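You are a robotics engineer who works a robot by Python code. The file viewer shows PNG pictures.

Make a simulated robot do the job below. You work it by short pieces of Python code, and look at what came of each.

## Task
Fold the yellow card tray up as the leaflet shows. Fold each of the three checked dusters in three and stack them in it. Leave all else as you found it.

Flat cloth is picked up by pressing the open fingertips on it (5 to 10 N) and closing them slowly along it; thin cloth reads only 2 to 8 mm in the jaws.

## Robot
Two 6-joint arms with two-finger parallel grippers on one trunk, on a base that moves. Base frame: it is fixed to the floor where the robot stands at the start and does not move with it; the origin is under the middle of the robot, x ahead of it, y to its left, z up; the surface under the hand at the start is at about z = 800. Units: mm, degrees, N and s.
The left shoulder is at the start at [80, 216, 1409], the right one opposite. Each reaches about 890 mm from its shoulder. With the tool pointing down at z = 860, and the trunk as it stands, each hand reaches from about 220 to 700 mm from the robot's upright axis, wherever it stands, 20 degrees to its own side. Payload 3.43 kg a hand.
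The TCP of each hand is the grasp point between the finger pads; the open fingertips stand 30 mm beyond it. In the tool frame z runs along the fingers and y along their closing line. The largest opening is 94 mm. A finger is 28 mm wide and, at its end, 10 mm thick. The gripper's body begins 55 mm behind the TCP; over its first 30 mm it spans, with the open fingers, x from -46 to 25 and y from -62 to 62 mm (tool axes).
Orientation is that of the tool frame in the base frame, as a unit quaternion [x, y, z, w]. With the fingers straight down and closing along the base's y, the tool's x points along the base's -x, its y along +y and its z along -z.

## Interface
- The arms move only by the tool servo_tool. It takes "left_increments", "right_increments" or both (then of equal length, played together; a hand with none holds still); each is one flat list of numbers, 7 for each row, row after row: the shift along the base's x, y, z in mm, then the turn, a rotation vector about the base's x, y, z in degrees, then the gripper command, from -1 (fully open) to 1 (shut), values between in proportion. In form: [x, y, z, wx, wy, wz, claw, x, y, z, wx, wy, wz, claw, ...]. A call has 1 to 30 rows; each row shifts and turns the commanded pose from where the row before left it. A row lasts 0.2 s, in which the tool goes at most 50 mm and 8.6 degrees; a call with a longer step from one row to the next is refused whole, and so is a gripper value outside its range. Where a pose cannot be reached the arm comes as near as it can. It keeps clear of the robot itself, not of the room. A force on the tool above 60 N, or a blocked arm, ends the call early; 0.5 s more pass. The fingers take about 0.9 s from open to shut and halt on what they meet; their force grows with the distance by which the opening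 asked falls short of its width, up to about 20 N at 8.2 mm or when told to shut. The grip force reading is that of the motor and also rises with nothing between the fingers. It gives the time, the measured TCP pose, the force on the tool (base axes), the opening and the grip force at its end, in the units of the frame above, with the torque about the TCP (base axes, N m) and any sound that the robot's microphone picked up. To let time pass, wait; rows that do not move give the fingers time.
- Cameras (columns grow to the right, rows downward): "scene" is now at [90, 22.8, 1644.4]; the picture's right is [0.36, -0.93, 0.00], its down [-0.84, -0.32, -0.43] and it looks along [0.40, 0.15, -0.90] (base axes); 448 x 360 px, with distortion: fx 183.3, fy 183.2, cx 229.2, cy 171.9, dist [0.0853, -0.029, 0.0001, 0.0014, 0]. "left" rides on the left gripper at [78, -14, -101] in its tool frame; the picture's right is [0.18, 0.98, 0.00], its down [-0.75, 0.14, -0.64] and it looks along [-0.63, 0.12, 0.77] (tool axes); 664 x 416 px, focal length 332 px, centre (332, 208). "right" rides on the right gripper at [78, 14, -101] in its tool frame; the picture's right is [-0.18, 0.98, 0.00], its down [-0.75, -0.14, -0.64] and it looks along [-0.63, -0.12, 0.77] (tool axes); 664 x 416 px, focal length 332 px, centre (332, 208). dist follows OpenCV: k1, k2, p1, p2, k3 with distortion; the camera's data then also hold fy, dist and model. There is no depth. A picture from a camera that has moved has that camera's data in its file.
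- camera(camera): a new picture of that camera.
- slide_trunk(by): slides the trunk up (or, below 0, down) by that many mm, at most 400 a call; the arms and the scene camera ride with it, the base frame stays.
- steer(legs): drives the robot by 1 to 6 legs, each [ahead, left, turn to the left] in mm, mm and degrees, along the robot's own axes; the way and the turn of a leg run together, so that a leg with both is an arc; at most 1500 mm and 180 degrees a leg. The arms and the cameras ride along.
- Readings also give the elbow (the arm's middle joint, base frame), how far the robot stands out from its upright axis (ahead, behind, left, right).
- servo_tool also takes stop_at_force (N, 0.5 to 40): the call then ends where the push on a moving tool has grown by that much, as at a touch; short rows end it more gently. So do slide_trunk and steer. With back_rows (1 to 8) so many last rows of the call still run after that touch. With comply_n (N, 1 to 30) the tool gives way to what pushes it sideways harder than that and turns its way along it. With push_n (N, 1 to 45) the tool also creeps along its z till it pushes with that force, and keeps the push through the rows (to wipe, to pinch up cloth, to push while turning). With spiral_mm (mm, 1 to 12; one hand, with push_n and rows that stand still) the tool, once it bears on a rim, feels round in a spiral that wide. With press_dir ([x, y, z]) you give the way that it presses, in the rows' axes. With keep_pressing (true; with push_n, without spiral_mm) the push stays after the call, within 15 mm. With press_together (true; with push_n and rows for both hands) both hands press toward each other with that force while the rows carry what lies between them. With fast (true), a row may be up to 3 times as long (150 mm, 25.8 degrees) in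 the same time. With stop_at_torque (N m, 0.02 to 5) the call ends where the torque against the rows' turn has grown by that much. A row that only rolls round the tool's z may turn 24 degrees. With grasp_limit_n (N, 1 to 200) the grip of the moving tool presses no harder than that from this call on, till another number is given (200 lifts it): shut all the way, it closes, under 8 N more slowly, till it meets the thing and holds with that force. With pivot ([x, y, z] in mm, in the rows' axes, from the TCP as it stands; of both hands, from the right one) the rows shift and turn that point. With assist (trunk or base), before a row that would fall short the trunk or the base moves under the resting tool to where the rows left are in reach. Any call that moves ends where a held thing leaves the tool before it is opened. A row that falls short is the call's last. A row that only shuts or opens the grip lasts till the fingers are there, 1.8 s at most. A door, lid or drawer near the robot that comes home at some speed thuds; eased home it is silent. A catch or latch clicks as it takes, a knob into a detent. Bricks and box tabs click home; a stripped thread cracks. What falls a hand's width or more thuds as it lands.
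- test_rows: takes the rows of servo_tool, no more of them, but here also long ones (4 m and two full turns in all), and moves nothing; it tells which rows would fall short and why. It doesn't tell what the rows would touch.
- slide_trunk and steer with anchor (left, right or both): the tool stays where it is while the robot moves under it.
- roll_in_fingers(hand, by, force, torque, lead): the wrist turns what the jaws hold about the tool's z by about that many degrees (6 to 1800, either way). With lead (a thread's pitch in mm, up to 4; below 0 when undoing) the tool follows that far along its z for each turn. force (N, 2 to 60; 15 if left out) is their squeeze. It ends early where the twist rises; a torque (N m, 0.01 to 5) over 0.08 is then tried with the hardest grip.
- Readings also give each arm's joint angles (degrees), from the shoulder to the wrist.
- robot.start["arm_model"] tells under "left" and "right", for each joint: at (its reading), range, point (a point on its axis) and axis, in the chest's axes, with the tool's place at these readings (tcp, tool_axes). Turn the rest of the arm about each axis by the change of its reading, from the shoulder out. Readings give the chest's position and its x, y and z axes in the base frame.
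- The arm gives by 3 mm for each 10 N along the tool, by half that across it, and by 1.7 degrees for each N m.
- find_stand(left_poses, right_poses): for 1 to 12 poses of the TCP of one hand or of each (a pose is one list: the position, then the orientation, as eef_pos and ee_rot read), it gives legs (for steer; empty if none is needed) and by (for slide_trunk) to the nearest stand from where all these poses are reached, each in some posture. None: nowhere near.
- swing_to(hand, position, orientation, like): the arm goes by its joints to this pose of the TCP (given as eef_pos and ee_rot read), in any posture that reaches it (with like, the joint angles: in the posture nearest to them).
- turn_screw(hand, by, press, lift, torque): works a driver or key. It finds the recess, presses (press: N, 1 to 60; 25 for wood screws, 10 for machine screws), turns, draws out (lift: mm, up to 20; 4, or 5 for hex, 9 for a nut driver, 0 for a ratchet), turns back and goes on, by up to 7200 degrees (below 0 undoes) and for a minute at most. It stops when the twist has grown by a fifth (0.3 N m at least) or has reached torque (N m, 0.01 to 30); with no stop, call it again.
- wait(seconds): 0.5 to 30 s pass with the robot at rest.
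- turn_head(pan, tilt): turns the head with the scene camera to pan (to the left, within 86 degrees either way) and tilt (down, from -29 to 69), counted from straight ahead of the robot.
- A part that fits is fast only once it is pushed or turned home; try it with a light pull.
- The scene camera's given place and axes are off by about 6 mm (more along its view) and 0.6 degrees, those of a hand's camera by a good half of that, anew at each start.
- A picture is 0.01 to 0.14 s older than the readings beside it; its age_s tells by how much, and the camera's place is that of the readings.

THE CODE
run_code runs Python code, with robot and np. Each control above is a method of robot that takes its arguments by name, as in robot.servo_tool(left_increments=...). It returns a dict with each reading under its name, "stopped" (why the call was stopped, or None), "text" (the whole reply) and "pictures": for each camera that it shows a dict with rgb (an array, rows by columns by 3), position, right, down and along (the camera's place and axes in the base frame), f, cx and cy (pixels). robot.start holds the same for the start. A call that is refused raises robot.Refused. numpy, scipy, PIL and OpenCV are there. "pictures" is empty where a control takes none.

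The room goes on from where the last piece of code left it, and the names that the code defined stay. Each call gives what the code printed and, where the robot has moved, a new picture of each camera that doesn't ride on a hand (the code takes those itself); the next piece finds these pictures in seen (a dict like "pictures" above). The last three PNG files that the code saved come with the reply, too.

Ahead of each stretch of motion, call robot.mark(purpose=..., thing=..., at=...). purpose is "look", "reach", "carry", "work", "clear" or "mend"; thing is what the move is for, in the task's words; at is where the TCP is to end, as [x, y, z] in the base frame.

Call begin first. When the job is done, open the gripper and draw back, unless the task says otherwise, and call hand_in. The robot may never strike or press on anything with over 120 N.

Request:
begin()

```text
The code runs in /workdir/runs/start0.
clock: 0.0
left_eef_pos: [493.6, 337.0, 953.6]
left_ee_rot: [0.0, 1.0, 0.0, 0.0]
left_wrist_force: [0.0, 0.0, 0.0]
left_torque: [0.0, 0.0, 0.0]
left_grip_width: 94.0
left_gripper_force: 0.0
left_joint angles: [16.4, 14.2, 0.0, 99.2, 0.0, -113.4, -16.4]
left_elbow: [200.0, 251.0, 1067.0]
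right_eef_pos: [605.1, -108.5, 1003.9]
right_ee_rot: [0.0, 1.0, 0.0, 0.0]
right_wrist_force: [0.0, 0.0, 0.0]
right_torque: [0.0, 0.0, 0.0]
right_grip_width: 94.0
right_gripper_force: 0.1
right_joint angles: [-11.5, 32.8, 0.0, 79.2, 0.0, -112.0, 11.5]
right_elbow: [303.0, -170.0, 1125.0]
trunk travel left (down, up): [-741.0, 99.0]
robot x, y, heading: [-2.7, -0.3, -0.1]
stands out: [650.0, 330.0, 400.0, 300.0]
chest position: [0.4, 0.1, 1409.1]
chest axes: [[1.0, 0.0, -0.0003], [0.0, 1.0, 0.0], [0.0003, 0.0, 1.0]]
head pan, tilt: [20.8, 64.6]
at 0 s; pictures: scene
```

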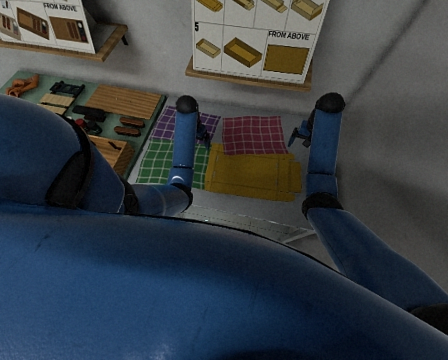

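```python
from PIL import Image
import numpy as np, json
print(robot.start.keys())
for k,v in robot.start.items():
    if k not in('pictures',): print(k, v)
def save(p,name,s=1):
    im=Image.fromarray(np.asarray(p['rgb']).astype(np.uint8))
    if s!=1: im=im.resize((int(im.width*s),int(im.height*s)),Image.LANCZOS)
    im.save(name)
P={}
for c in ['scene','left','right']:
    r=robot.camera(camera=c)
    P[c]=r['pictures'][c]
    print({k:v for k,v in P[c].items() if k!='rgb'})
save(P['scene'],'scene.png',3);save(P['left'],'left.png',2);save(P['right'],'right.png',2)
```

```text
dict_keys(['stopped', 'text', 'clock', 'left_eef_pos', 'left_ee_rot', 'left_wrist_force', 'left_torque', 'left_grip_width', 'left_gripper_force', 'left_joint angles', 'left_elbow', 'right_eef_pos', 'right_ee_rot', 'right_wrist_force', 'right_torque', 'right_grip_width', 'right_gripper_force', 'right_joint angles', 'right_elbow', 'trunk travel left (down, up)', 'robot x, y, heading', 'stands out', 'chest position', 'chest axes', 'head pan, tilt', 'pictures', 'arm_model'])
stopped None
text clock: 0.0
left_eef_pos: [493.6, 337.0, 953.6]
left_ee_rot: [0.0, 1.0, 0.0, 0.0]
left_wrist_force: [0.0, 0.0, 0.0]
left_torque: [0.0, 0.0, 0.0]
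left_grip_width: 94.0
left_gripper_force: 0.0
left_joint angles: [16.4, 14.2, 0.0, 99.2, 0.0, -113.4, -16.4]
left_elbow: [200.0, 251.0, 1067.0]
right_eef_pos: [605.1, -108.5, 1003.9]
right_ee_rot: [0.0, 1.0, 0.0, 0.0]
right_wrist_force: [0.0, 0.0, 0.0]
right_torque: [0.0, 0.0, 0.0]
right_grip_width: 94.0
right_gripper_force: 0.1
right_joint angles: [-11.5, 32.8, 0.0, 79.2, 0.0, -112.0, 11.5]
right_elbow: [303.0, -170.0, 1125.0]
trunk travel left (down, up): [-741.0, 99.0]
robot x, y, heading: [-2.7, -0.3, -0.1]
stands out: [650.0, 330.0, 400.0, 300.0]
chest position: [0.4, 0.1, 1409.1]
chest axes: [[1.0, 0.0, -0.0003], [0.0, 1.0, 0.0], [0.0003, 0.0, 1.0]]
head pan, tilt: [20.8, 64.6]
clock 0.0
left_eef_pos [493.6, 337.0, 953.6]
left_ee_rot [0.0, 1.0, 0.0, 0.0]
left_wrist_force [0.0, 0.0, 0.0]
left_torque [0.0, 0.0, 0.0]
left_grip_width 94.0
left_gripper_force 0.0
left_joint angles [16.4, 14.2, 0.0, 99.2, 0.0, -113.4, -16.4]
left_elbow [200.0, 251.0, 1067.0]
right_eef_pos [605.1, -108.5, 1003.9]
right_ee_rot [0.0, 1.0, 0.0, 0.0]
right_wrist_force [0.0, 0.0, 0.0]
right_torque [0.0, 0.0, 0.0]
right_grip_width 94.0
right_gripper_force 0.1
right_joint angles [-11.5, 32.8, 0.0, 79.2, 0.0, -112.0, 11.5]
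right_elbow [303.0, -170.0, 1125.0]
trunk travel left (down, up) [-741.0, 99.0]
robot x, y, heading [-2.7, -0.3, -0.1]
stands out [650.0, 330.0, 400.0, 300.0]
chest position [0.4, 0.1, 1409.1]
chest axes [[1.0, 0.0, -0.0003], [0.0, 1.0, 0.0], [0.0003, 0.0, 1.0]]
head pan, tilt [20.8, 64.6]
arm_model {'left': {'at': [16.36, 14.17, 0.0, 99.2, 0.0, -113.36, -16.35], 'range': [[-107.0, 107.0], [-66.0, 124.0], [0.0, 0.0], [2.0, 147.0], [-164.0, 164.0], [-115.0, 115.0], [-172.0, 172.0]], 'point': [[79.6, 215.6, 102.1], [79.6, 215.6, 0.2], [105.2, 223.1, -105.2], [199.3, 250.7, -342.1], [302.9, 281.1, -335.7], [493.1, 336.9, -250.0], [493.1, 336.9, -320.0]], 'axis': [[-0.0003, 0.0, 1.0], [0.2817, -0.9595, 0.0], [0.0, 0.0, 0.0], [0.2817, -0.9595, 0.0], [-0.8807, -0.2585, -0.3968], [0.2817, -0.9595, 0.0], [-0.0004, -0.0001, 1.0]], 'slides': [False, False, False, False, False, False, False], 'tcp': [493.1, 336.9, -455.0], 'tool_axes': [[-1.0, -0.0001, -0.0004], [-0.0001, 1.0, 0.0001], [0.0004, 0.0001, -1.0]]}, 'right': {'at': [-11.53, 32.78, 0.0, 79.2, 0.0, -112.0, 11.52], 'range': [[-107.0, 107.0], [-66.0, 124.0], [0.0, 0.0], [2.0, 147.0], [-164.0, 164.0], [-115.0, 115.0], [-172.0, 172.0]], 'point': [[79.6, -215.7, 102.1], [79.6, -215.7, 0.2], [137.3, -203.9, -91.2], [302.5, -170.2, -284.4], [408.4, -148.6, -280.6], [604.6, -108.6, -199.7], [604.6, -108.6, -269.7]], 'axis': [[0.0003, 0.0, -1.0], [0.1998, -0.9798, 0.0], [0.0, 0.0, 0.0], [0.1998, -0.9798, 0.0], [0.9085, 0.1853, 0.3746], [0.1998, -0.9798, 0.0001], [0.0, -0.0001, -1.0]], 'slides': [False, False, False, False, False, False, False], 'tcp': [604.6, -108.6, -404.7], 'tool_axes': [[-1.0, -0.0001, 0.0], [-0.0001, 1.0, -0.0001], [0.0, -0.0001, -1.0]]}}
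{'position': array([  90. ,   22.8, 1644.4]), 'right': array([ 0.3557, -0.9346,  0.    ]), 'down': array([-0.8445, -0.3214, -0.4284]), 'along': array([ 0.4003,  0.1524, -0.9036]), 'f': 183.3, 'cx': 229.2, 'cy': 171.9, 'fy': 183.2, 'dist': array([ 0.0853, -0.029 ,  0.0001,  0.0014,  0.    ]), 'model': 'radial', 'age_s': 0.049}
{'position': array([ 416.7,  323.2, 1054.3]), 'right': array([-1.846e-01,  9.828e-01,  8.000e-04]), 'down': array([0.753 , 0.1409, 0.6428]), 'along': array([ 0.6316,  0.1193, -0.766 ]), 'f': 331.8, 'cx': 332.0, 'cy': 208.0, 'age_s': 0.027}
{'position': array([ 528.2,  -94.5, 1105.1]), 'right': array([1.834e-01, 9.830e-01, 9.000e-04]), 'down': array([ 0.7533, -0.1411,  0.6424]), 'along': array([ 0.6316, -0.1172, -0.7664]), 'f': 331.8, 'cx': 332.0, 'cy': 208.0, 'age_s': 0.048}
at 0 s; pictures: scene.png, left.png, right.png
```

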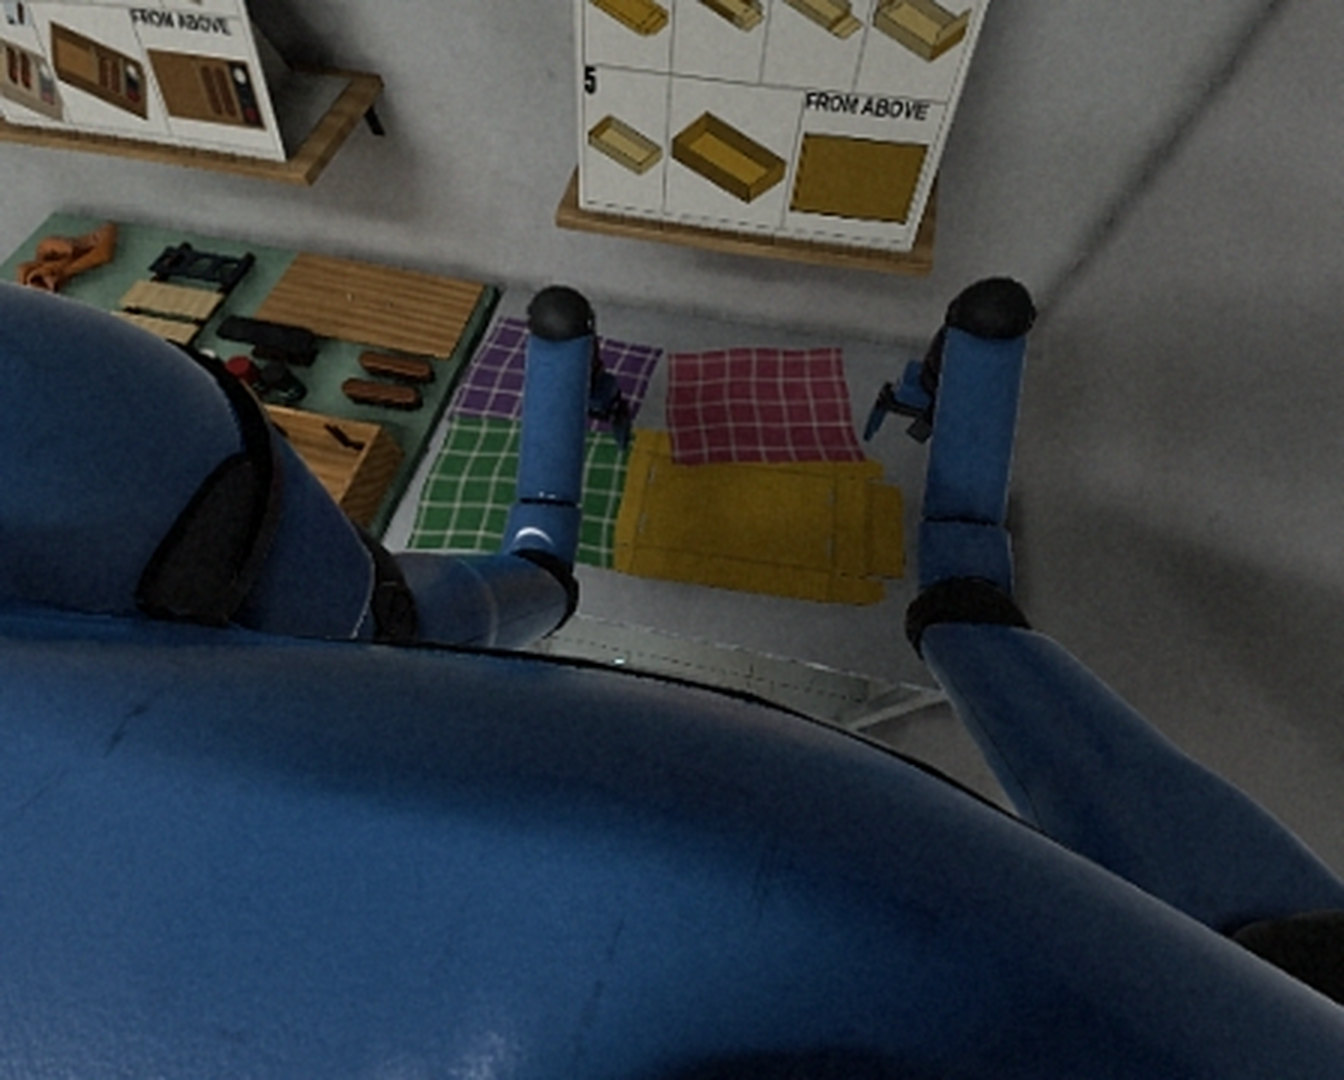

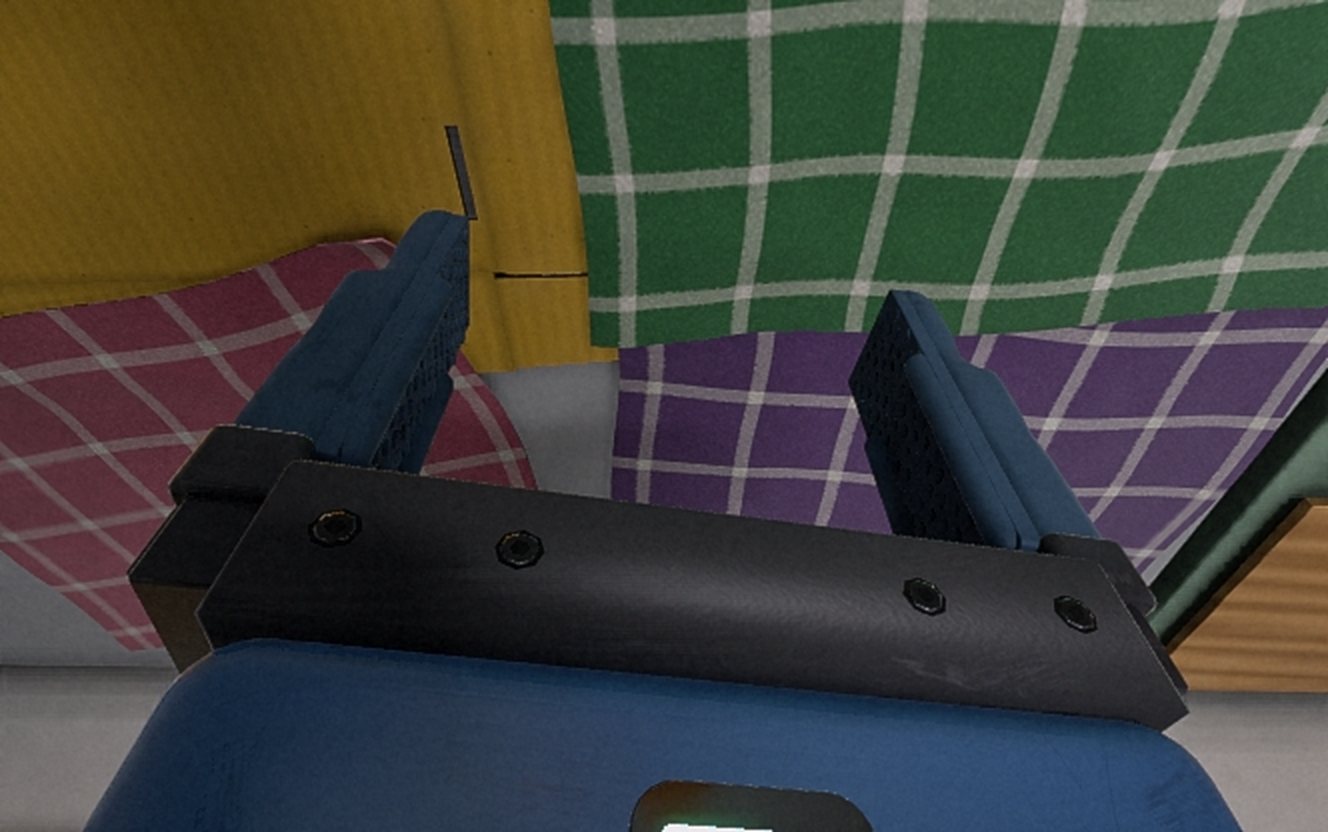

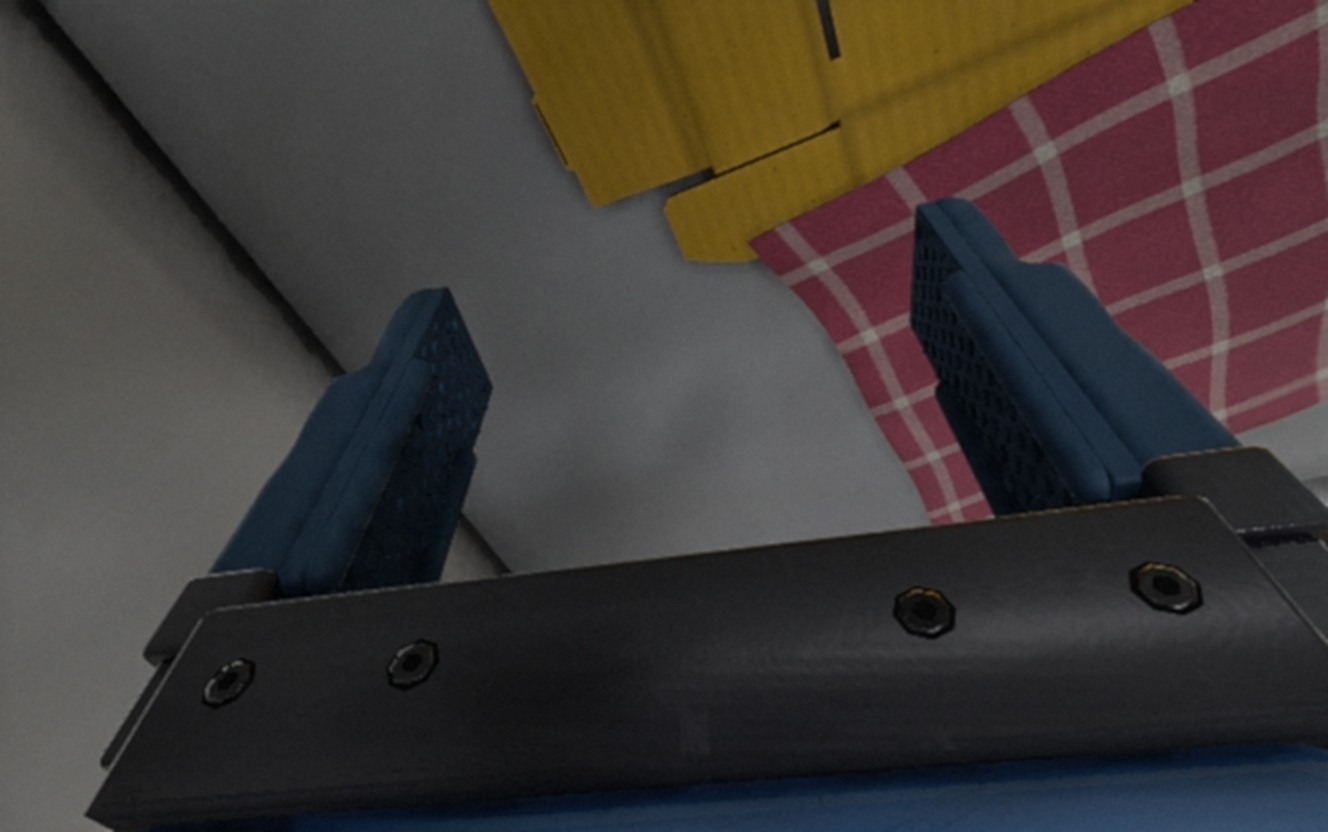

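```python
robot.mark(purpose="look",thing="leaflet",at=[605,-108,1004])
r=robot.turn_head(pan=10,tilt=35)
print(r['text'])
p=robot.camera(camera='scene')['pictures']['scene']
print({k:v for k,v in p.items() if k!='rgb'})
save(p,'scene.png',3)
P['s2']=p
```

```text
clock: 1.3
left_eef_pos: [493.7, 337.0, 953.6]
left_ee_rot: [0.0, 1.0, 0.0, 0.0]
left_wrist_force: [0.0, 0.0, 0.1]
left_torque: [-0.01, 0.03, -0.02]
left_grip_width: 94.0
left_gripper_force: 0.2
left_joint angles: [16.4, 14.2, 0.0, 99.2, 0.0, -113.4, -16.4]
left_elbow: [200.0, 251.0, 1067.0]
right_eef_pos: [605.2, -108.5, 1003.8]
right_ee_rot: [0.0, 1.0, 0.0, 0.0]
right_wrist_force: [0.0, 0.0, 0.0]
right_torque: [0.0, -0.01, 0.0]
right_grip_width: 94.0
right_gripper_force: 0.0
right_joint angles: [-11.5, 32.8, 0.0, 79.2, 0.0, -112.0, 11.5]
right_elbow: [303.0, -170.0, 1125.0]
trunk travel left (down, up): [-741.0, 99.0]
robot x, y, heading: [-2.7, -0.3, -0.1]
stands out: [650.0, 330.0, 400.0, 300.0]
chest position: [0.5, 0.1, 1409.1]
chest axes: [[1.0, 0.0, -0.0003], [0.0, 1.0, 0.0], [0.0003, 0.0, 1.0]]
head pan, tilt: [10.0, 34.9]
{'position': array([ 122.1,   16.2, 1685.8]), 'right': array([ 0.173 , -0.9849,  0.    ]), 'down': array([-0.5644, -0.0991, -0.8195]), 'along': array([ 0.8072,  0.1418, -0.573 ]), 'f': 183.3, 'cx': 229.2, 'cy': 171.9, 'fy': 183.2, 'dist': array([ 0.0853, -0.029 ,  0.0001,  0.0014,  0.    ]), 'model': 'radial', 'age_s': 0.051}
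at 1 s; pictures: scene, scene.png
```

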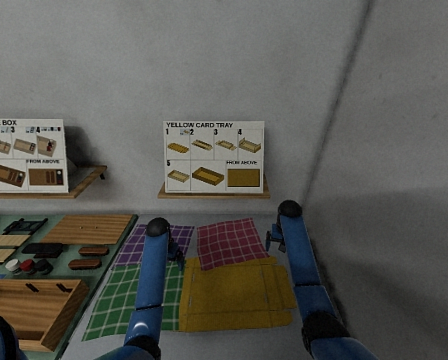

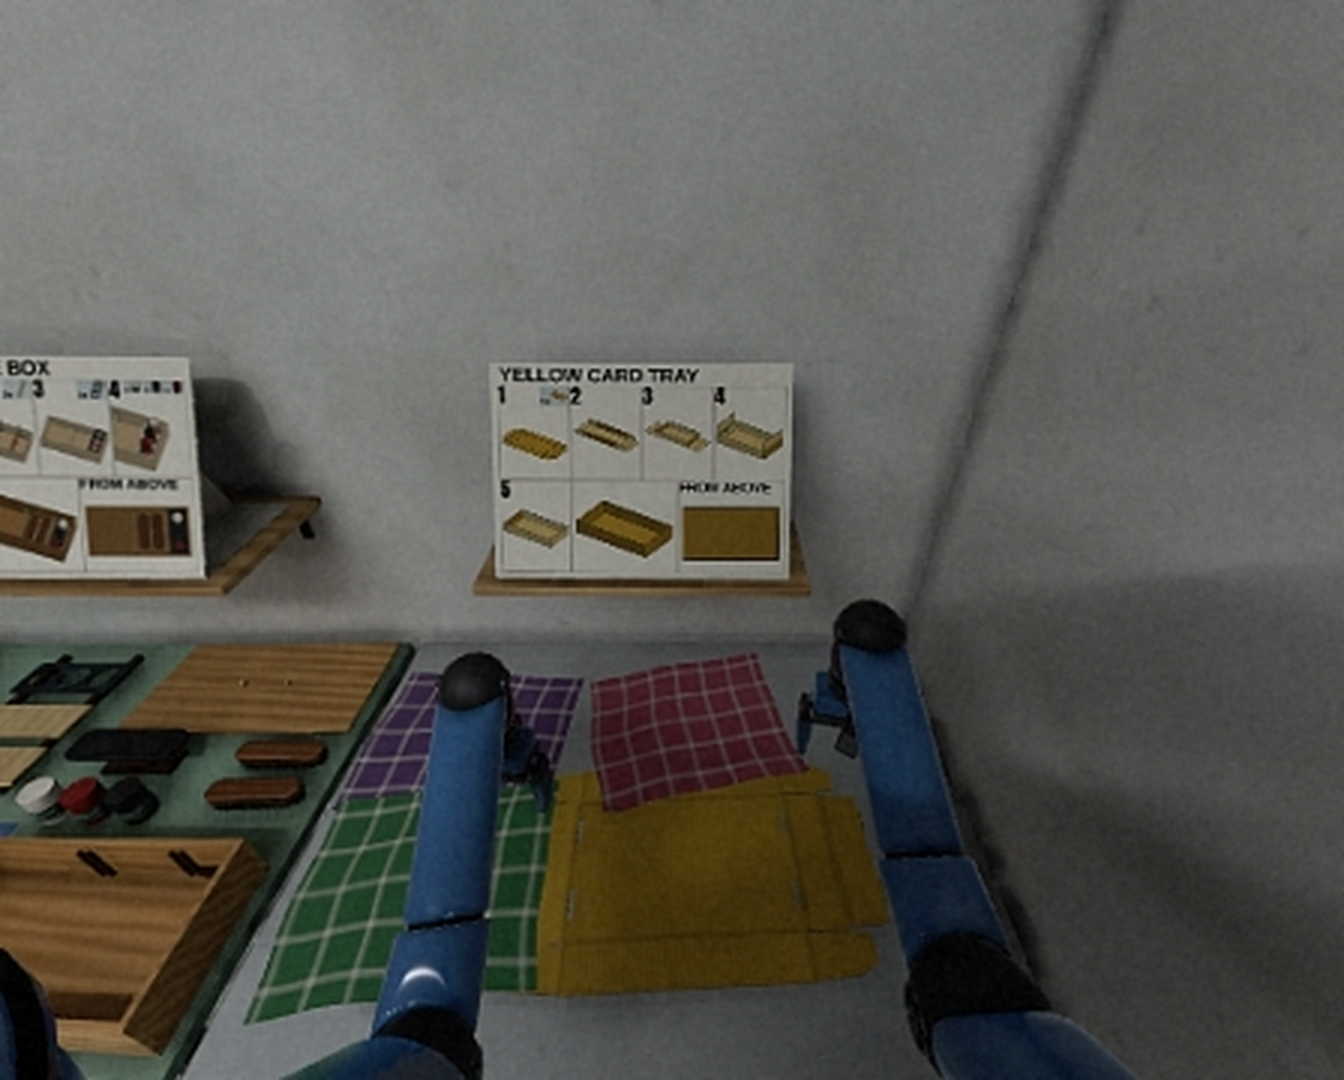

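```python
import cv2
def grab(c,n=1):
    ps=[robot.camera(camera=c)['pictures'][c] for _ in range(n)]
    p=dict(ps[-1]); p['rgb']=np.mean([np.asarray(q['rgb'],float) for q in ps],axis=0)
    return p
def proj(p,X):
    X=np.asarray(X,float); d=X-p['position']
    z=d@p['along']; x=d@p['right']/z; y=d@p['down']/z
    if p.get('dist') is not None:
        k1,k2,p1,p2,k3=p['dist']; r2=x*x+y*y; f=1+k1*r2+k2*r2*r2+k3*r2**3
        x,y=x*f+2*p1*x*y+p2*(r2+2*x*x), y*f+p1*(r2+2*y*y)+2*p2*x*y
    return np.stack([p['cx']+p['f']*x,p['cy']+p.get('fy',p['f'])*y],-1)
def ray(p,u,v):
    x=(u-p['cx'])/p['f']; y=(v-p['cy'])/p.get('fy',p['f'])
    if p.get('dist') is not None:
        K=np.eye(3); xy=cv2.undistortPointsIter(np.array([[[x,y]]],float),K,np.array(p['dist'],float),None,None,(3,50,1e-9))[0,0]; x,y=xy
    d=p['along']+x*p['right']+y*p['down']; return d/np.linalg.norm(d)
def hit(p,u,v,z=800):
    d=ray(p,u,v); return p['position']+d*(z-p['position'][2])/d[2]
from PIL import ImageDraw
def top(p,name,x0=250,x1=950,y0=-250,y1=750,z=800,s=1.4,gain=1.4,grid=50):
    # picture up = +x, picture left = +y
    xs=np.arange(x1,x0,-1/s); ys=np.arange(y1,y0,-1/s)
    Y,X=np.meshgrid(ys,xs); W=np.stack([X,Y,np.full_like(X,z)],-1)
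    uv=proj(p,W).astype(np.float32)
    bad=((W-p['position'])@p['along'])<=1
    im=cv2.remap(np.asarray(p['rgb'],np.float32),uv[...,0],uv[...,1],cv2.INTER_CUBIC)
    im[bad]=0
    im=Image.fromarray(np.clip(im*gain,0,255).astype(np.uint8)); d=ImageDraw.Draw(im)
    if grid:
      for x in range(int(np.ceil(x0/grid)*grid),int(x1)+1,grid):
        d.text((2,(x1-x)*s-5),str(x),fill=(255,255,0))
        for y in range(int(np.ceil(y0/grid)*grid),int(y1)+1,grid):
            u,v=(y1-y)*s,(x1-x)*s; d.line([u-3,v,u+3,v],fill=(0,255,255)); d.line([u,v-3,u,v+3],fill=(0,255,255))
      for y in range(int(np.ceil(y0/grid)*grid),int(y1)+1,grid): d.text(((y1-y)*s-8,2),str(y),fill=(255,255,0))
    if name: im.save(name)
    return im
def crop(p,name,u0,v0,u1,v1,s,gain=1.3):
    a=np.clip(np.asarray(p['rgb'],float)[v0:v1,u0:u1]*gain,0,255).astype(np.uint8)
    Image.fromarray(a).resize((int((u1-u0)*s),int((v1-v0)*s)),Image.BICUBIC).save(name)
p=grab('scene',12); P['s2']=p
crop(p,'a.png',158,116,272,200,12)
top(p,'b.png')
top(P['scene'],'c.png')
```

```text
at 1 s; pictures: a.png, b.png, c.png
```

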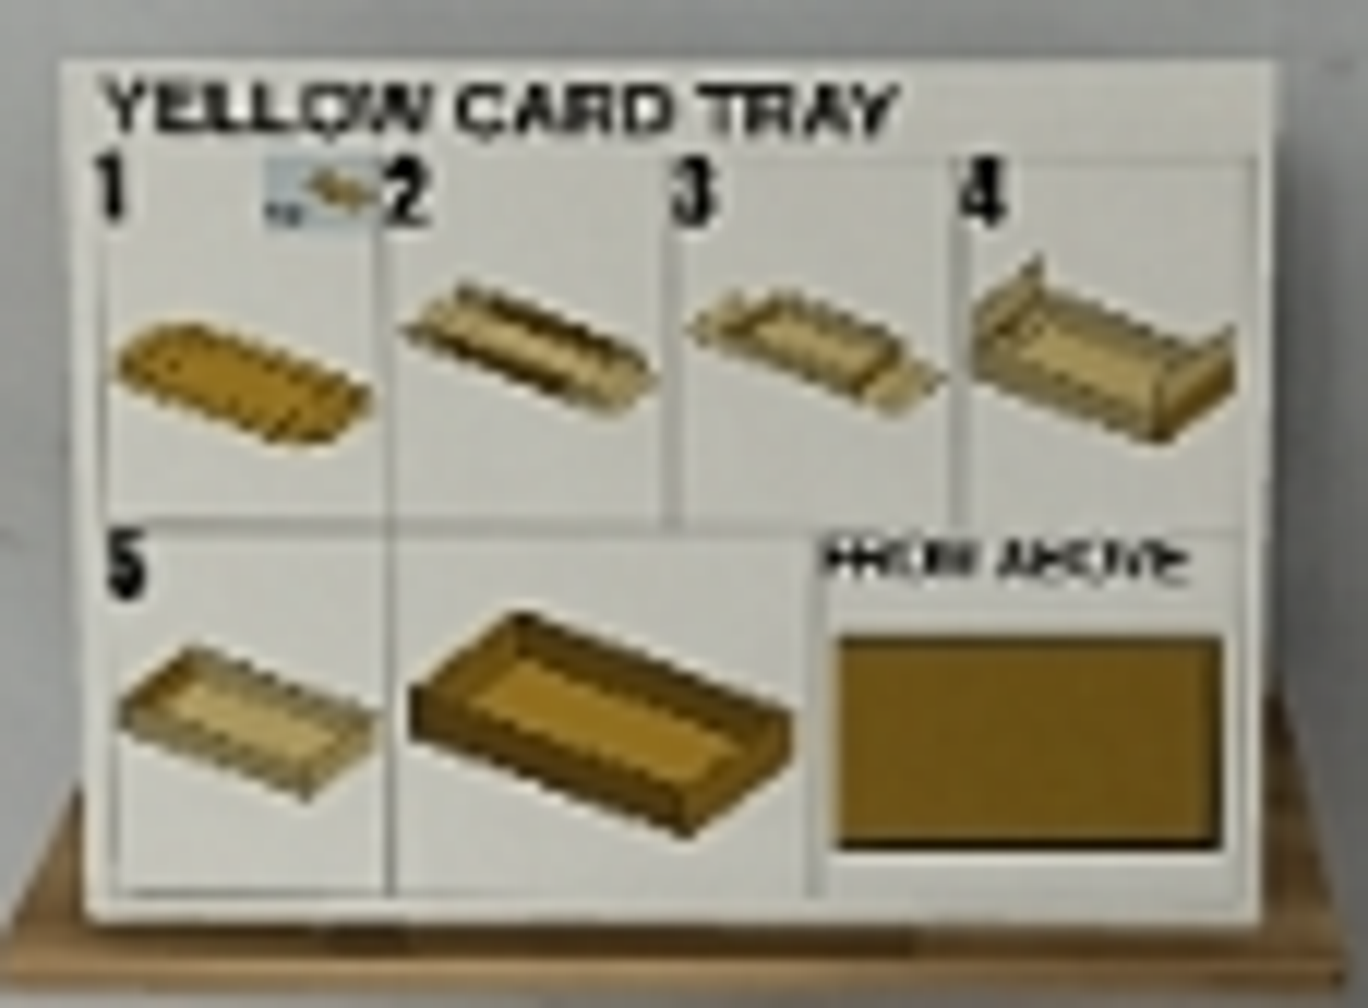

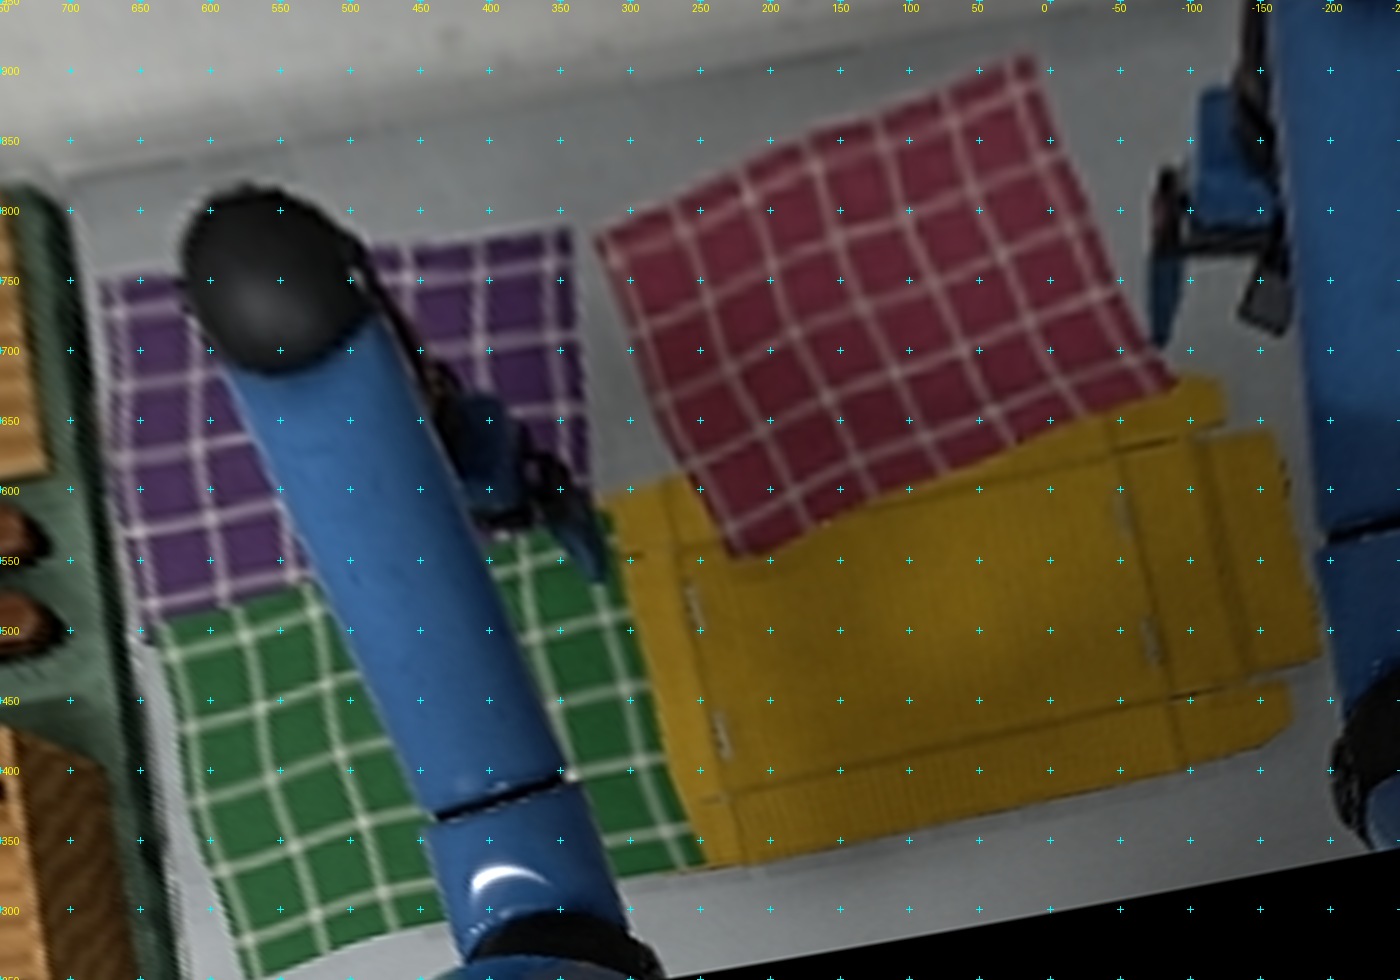

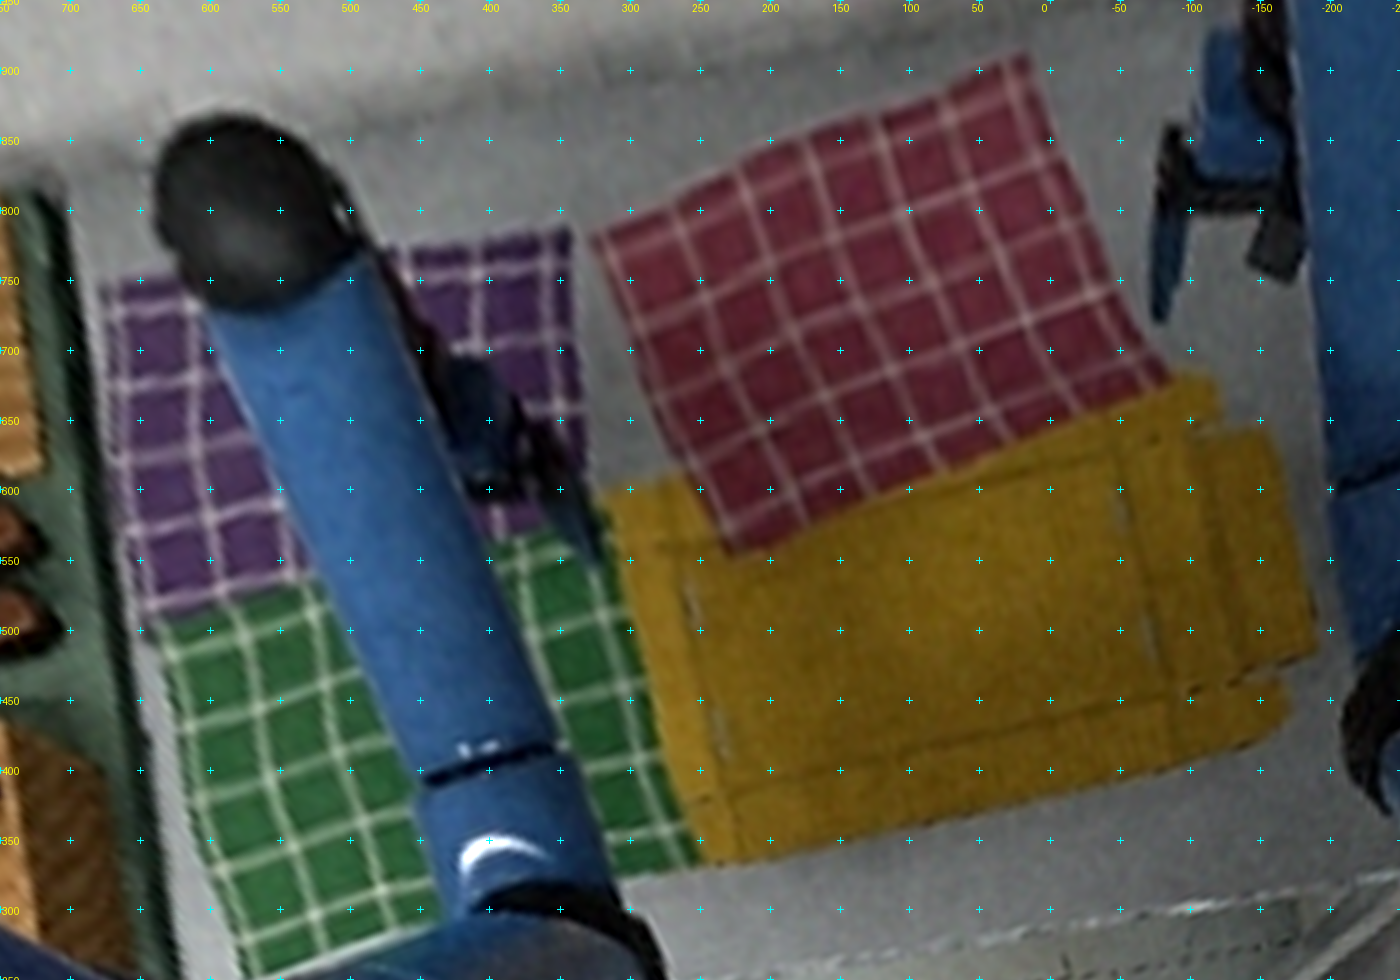

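```python
P['l0']=grab('left',6);P['r0']=grab('right',6)
top(P['l0'],'a.png',400,750,150,550,s=3,gain=1.4)
top(P['r0'],'b.png',520,850,-300,150,s=3,gain=2)
top(P['s2'],'c.png',150,1000,-450,800,s=1.1,gain=1.6,grid=100)
```

```text
at 1 s; pictures: a.png, b.png, c.png
```

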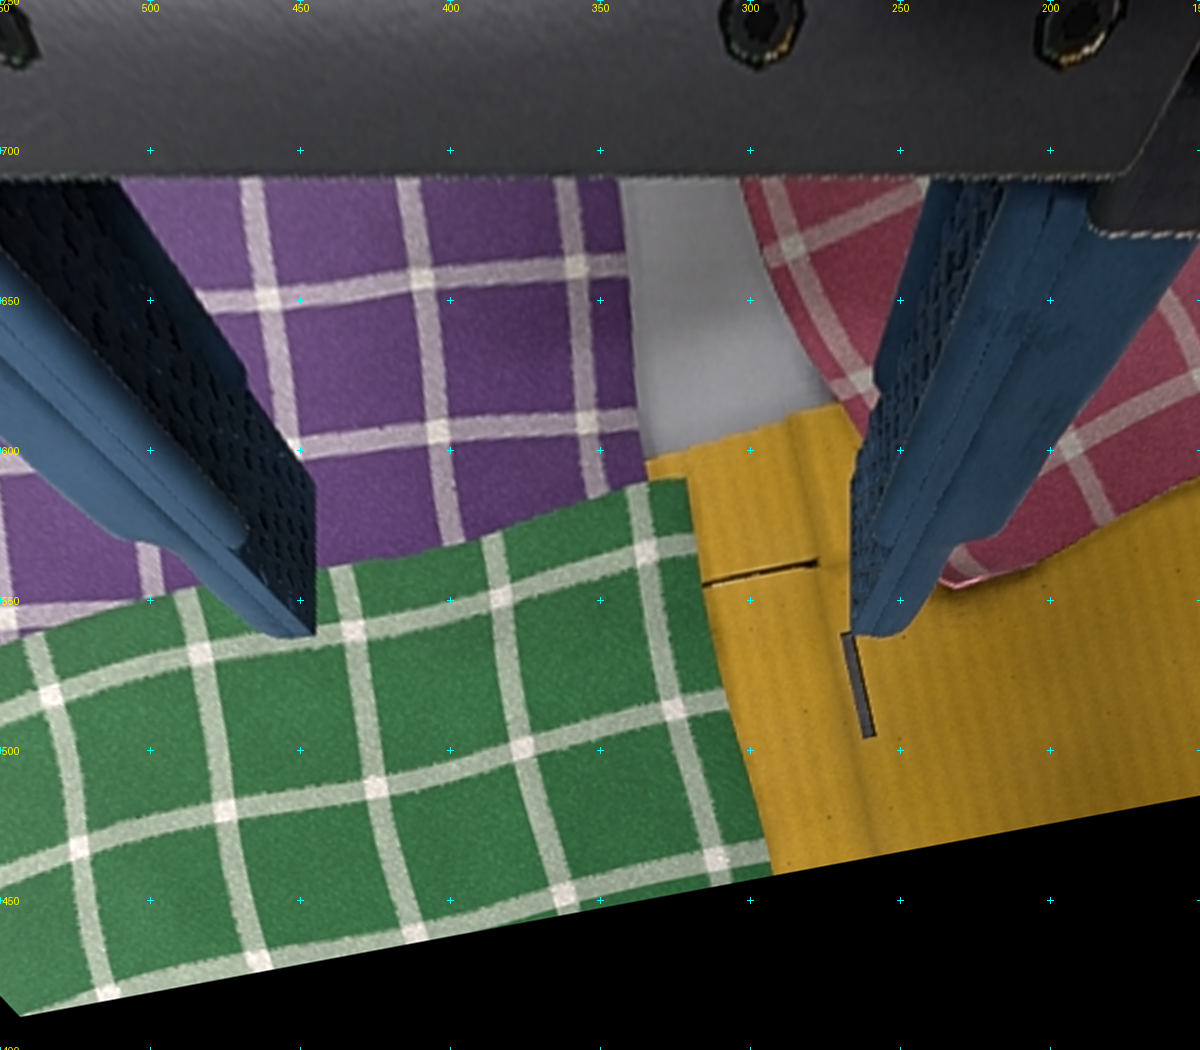

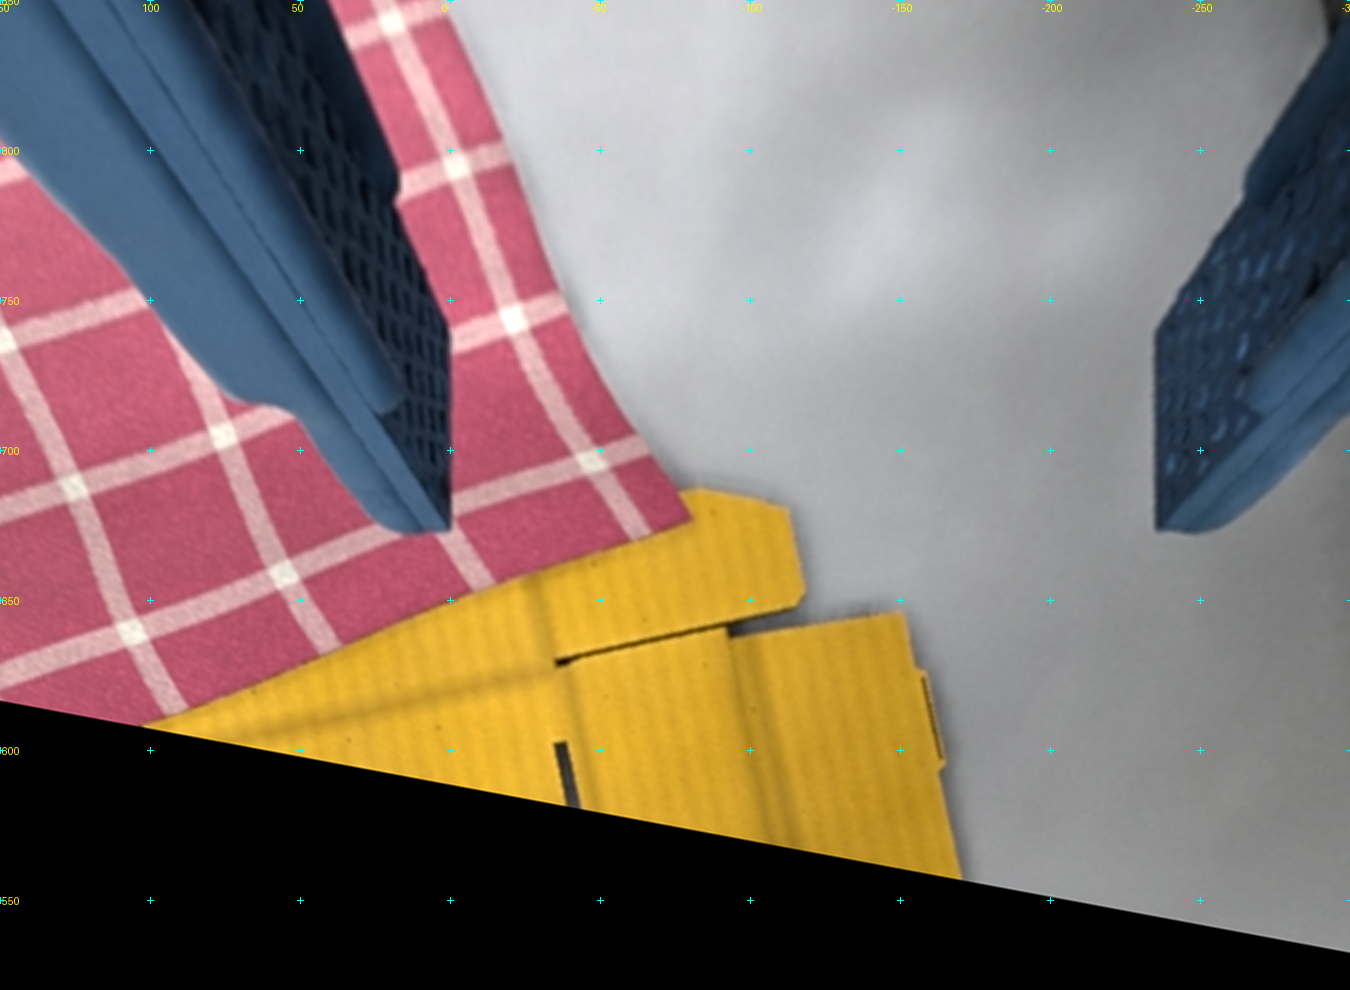

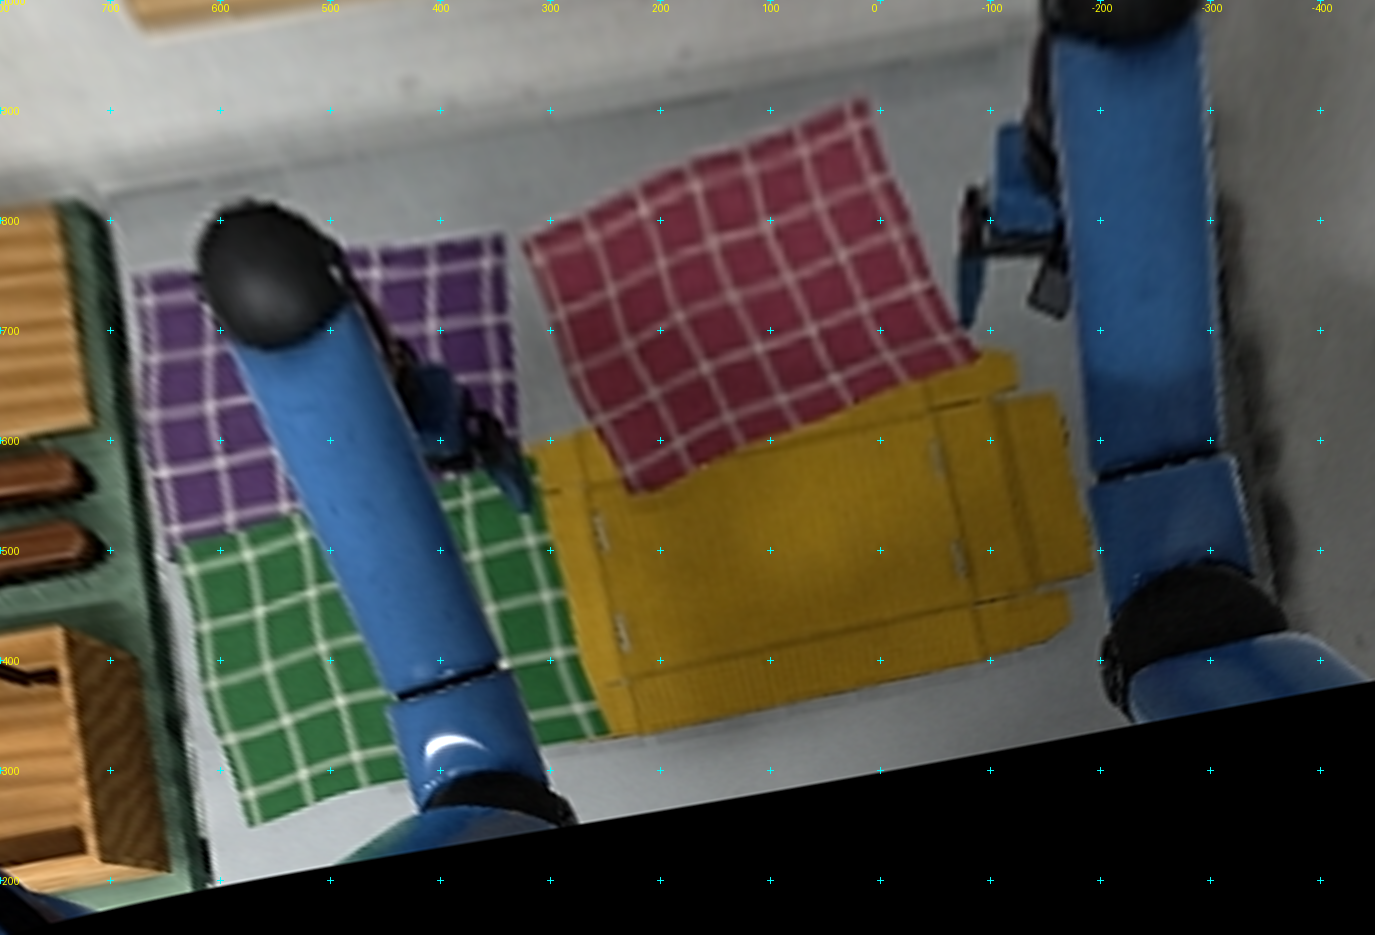

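```python
from scipy.spatial.transform import Rotation as Rot
def planeview(p,O,ex,ey,xr,yr,s,name,gain=1.5,grid=10,lab=1):
    xs=np.arange(xr[0],xr[1],1/s); ys=np.arange(yr[1],yr[0],-1/s)
    X,Y=np.meshgrid(xs,ys); W=np.asarray(O)+X[...,None]*np.asarray(ex)+Y[...,None]*np.asarray(ey)
    uv=proj(p,W).astype(np.float32); bad=((W-p['position'])@p['along'])<=1
    im=cv2.remap(np.asarray(p['rgb'],np.float32),uv[...,0],uv[...,1],cv2.INTER_CUBIC); im[bad]=0
    im=Image.fromarray(np.clip(im*gain,0,255).astype(np.uint8)); d=ImageDraw.Draw(im)
    for x in range(int(np.ceil(xr[0]/grid)*grid),int(xr[1])+1,grid):
        d.text(((x-xr[0])*s-6,2),str(x),fill=(255,255,0))
        for y in range(int(np.ceil(yr[0]/grid)*grid),int(yr[1])+1,grid):
            u,v=(x-xr[0])*s,(yr[1]-y)*s; d.line([u-2,v,u+2,v],fill=(0,255,255)); d.line([u,v-2,u,v+2],fill=(0,255,255))
    for y in range(int(np.ceil(yr[0]/grid)*grid),int(yr[1])+1,grid): d.text((2,(yr[1]-y)*s-5),str(y),fill=(255,255,0))
    if name: im.save(name)
    return im
planeview(P['l0'],[493.7-14,337,953.6],[0,1,0],[0,0,1],(-90,90),(-45,80),7,'a.png',gain=2)
crop(P['scene'],'b.png',120,170,400,300,5,gain=1.8)
p=P['r0']
for uv in [(20,5),(100,100),(168,183),(250,283)]: print(hit(p,*uv))
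```

```text
[ 527.80124992 -345.689705    800.        ]
[ 608.95164542 -331.61018729  800.        ]
[ 709.45511989 -316.2041834   800.        ]
[ 899.65232405 -286.94712554  800.        ]
at 1 s; pictures: a.png, b.png
```

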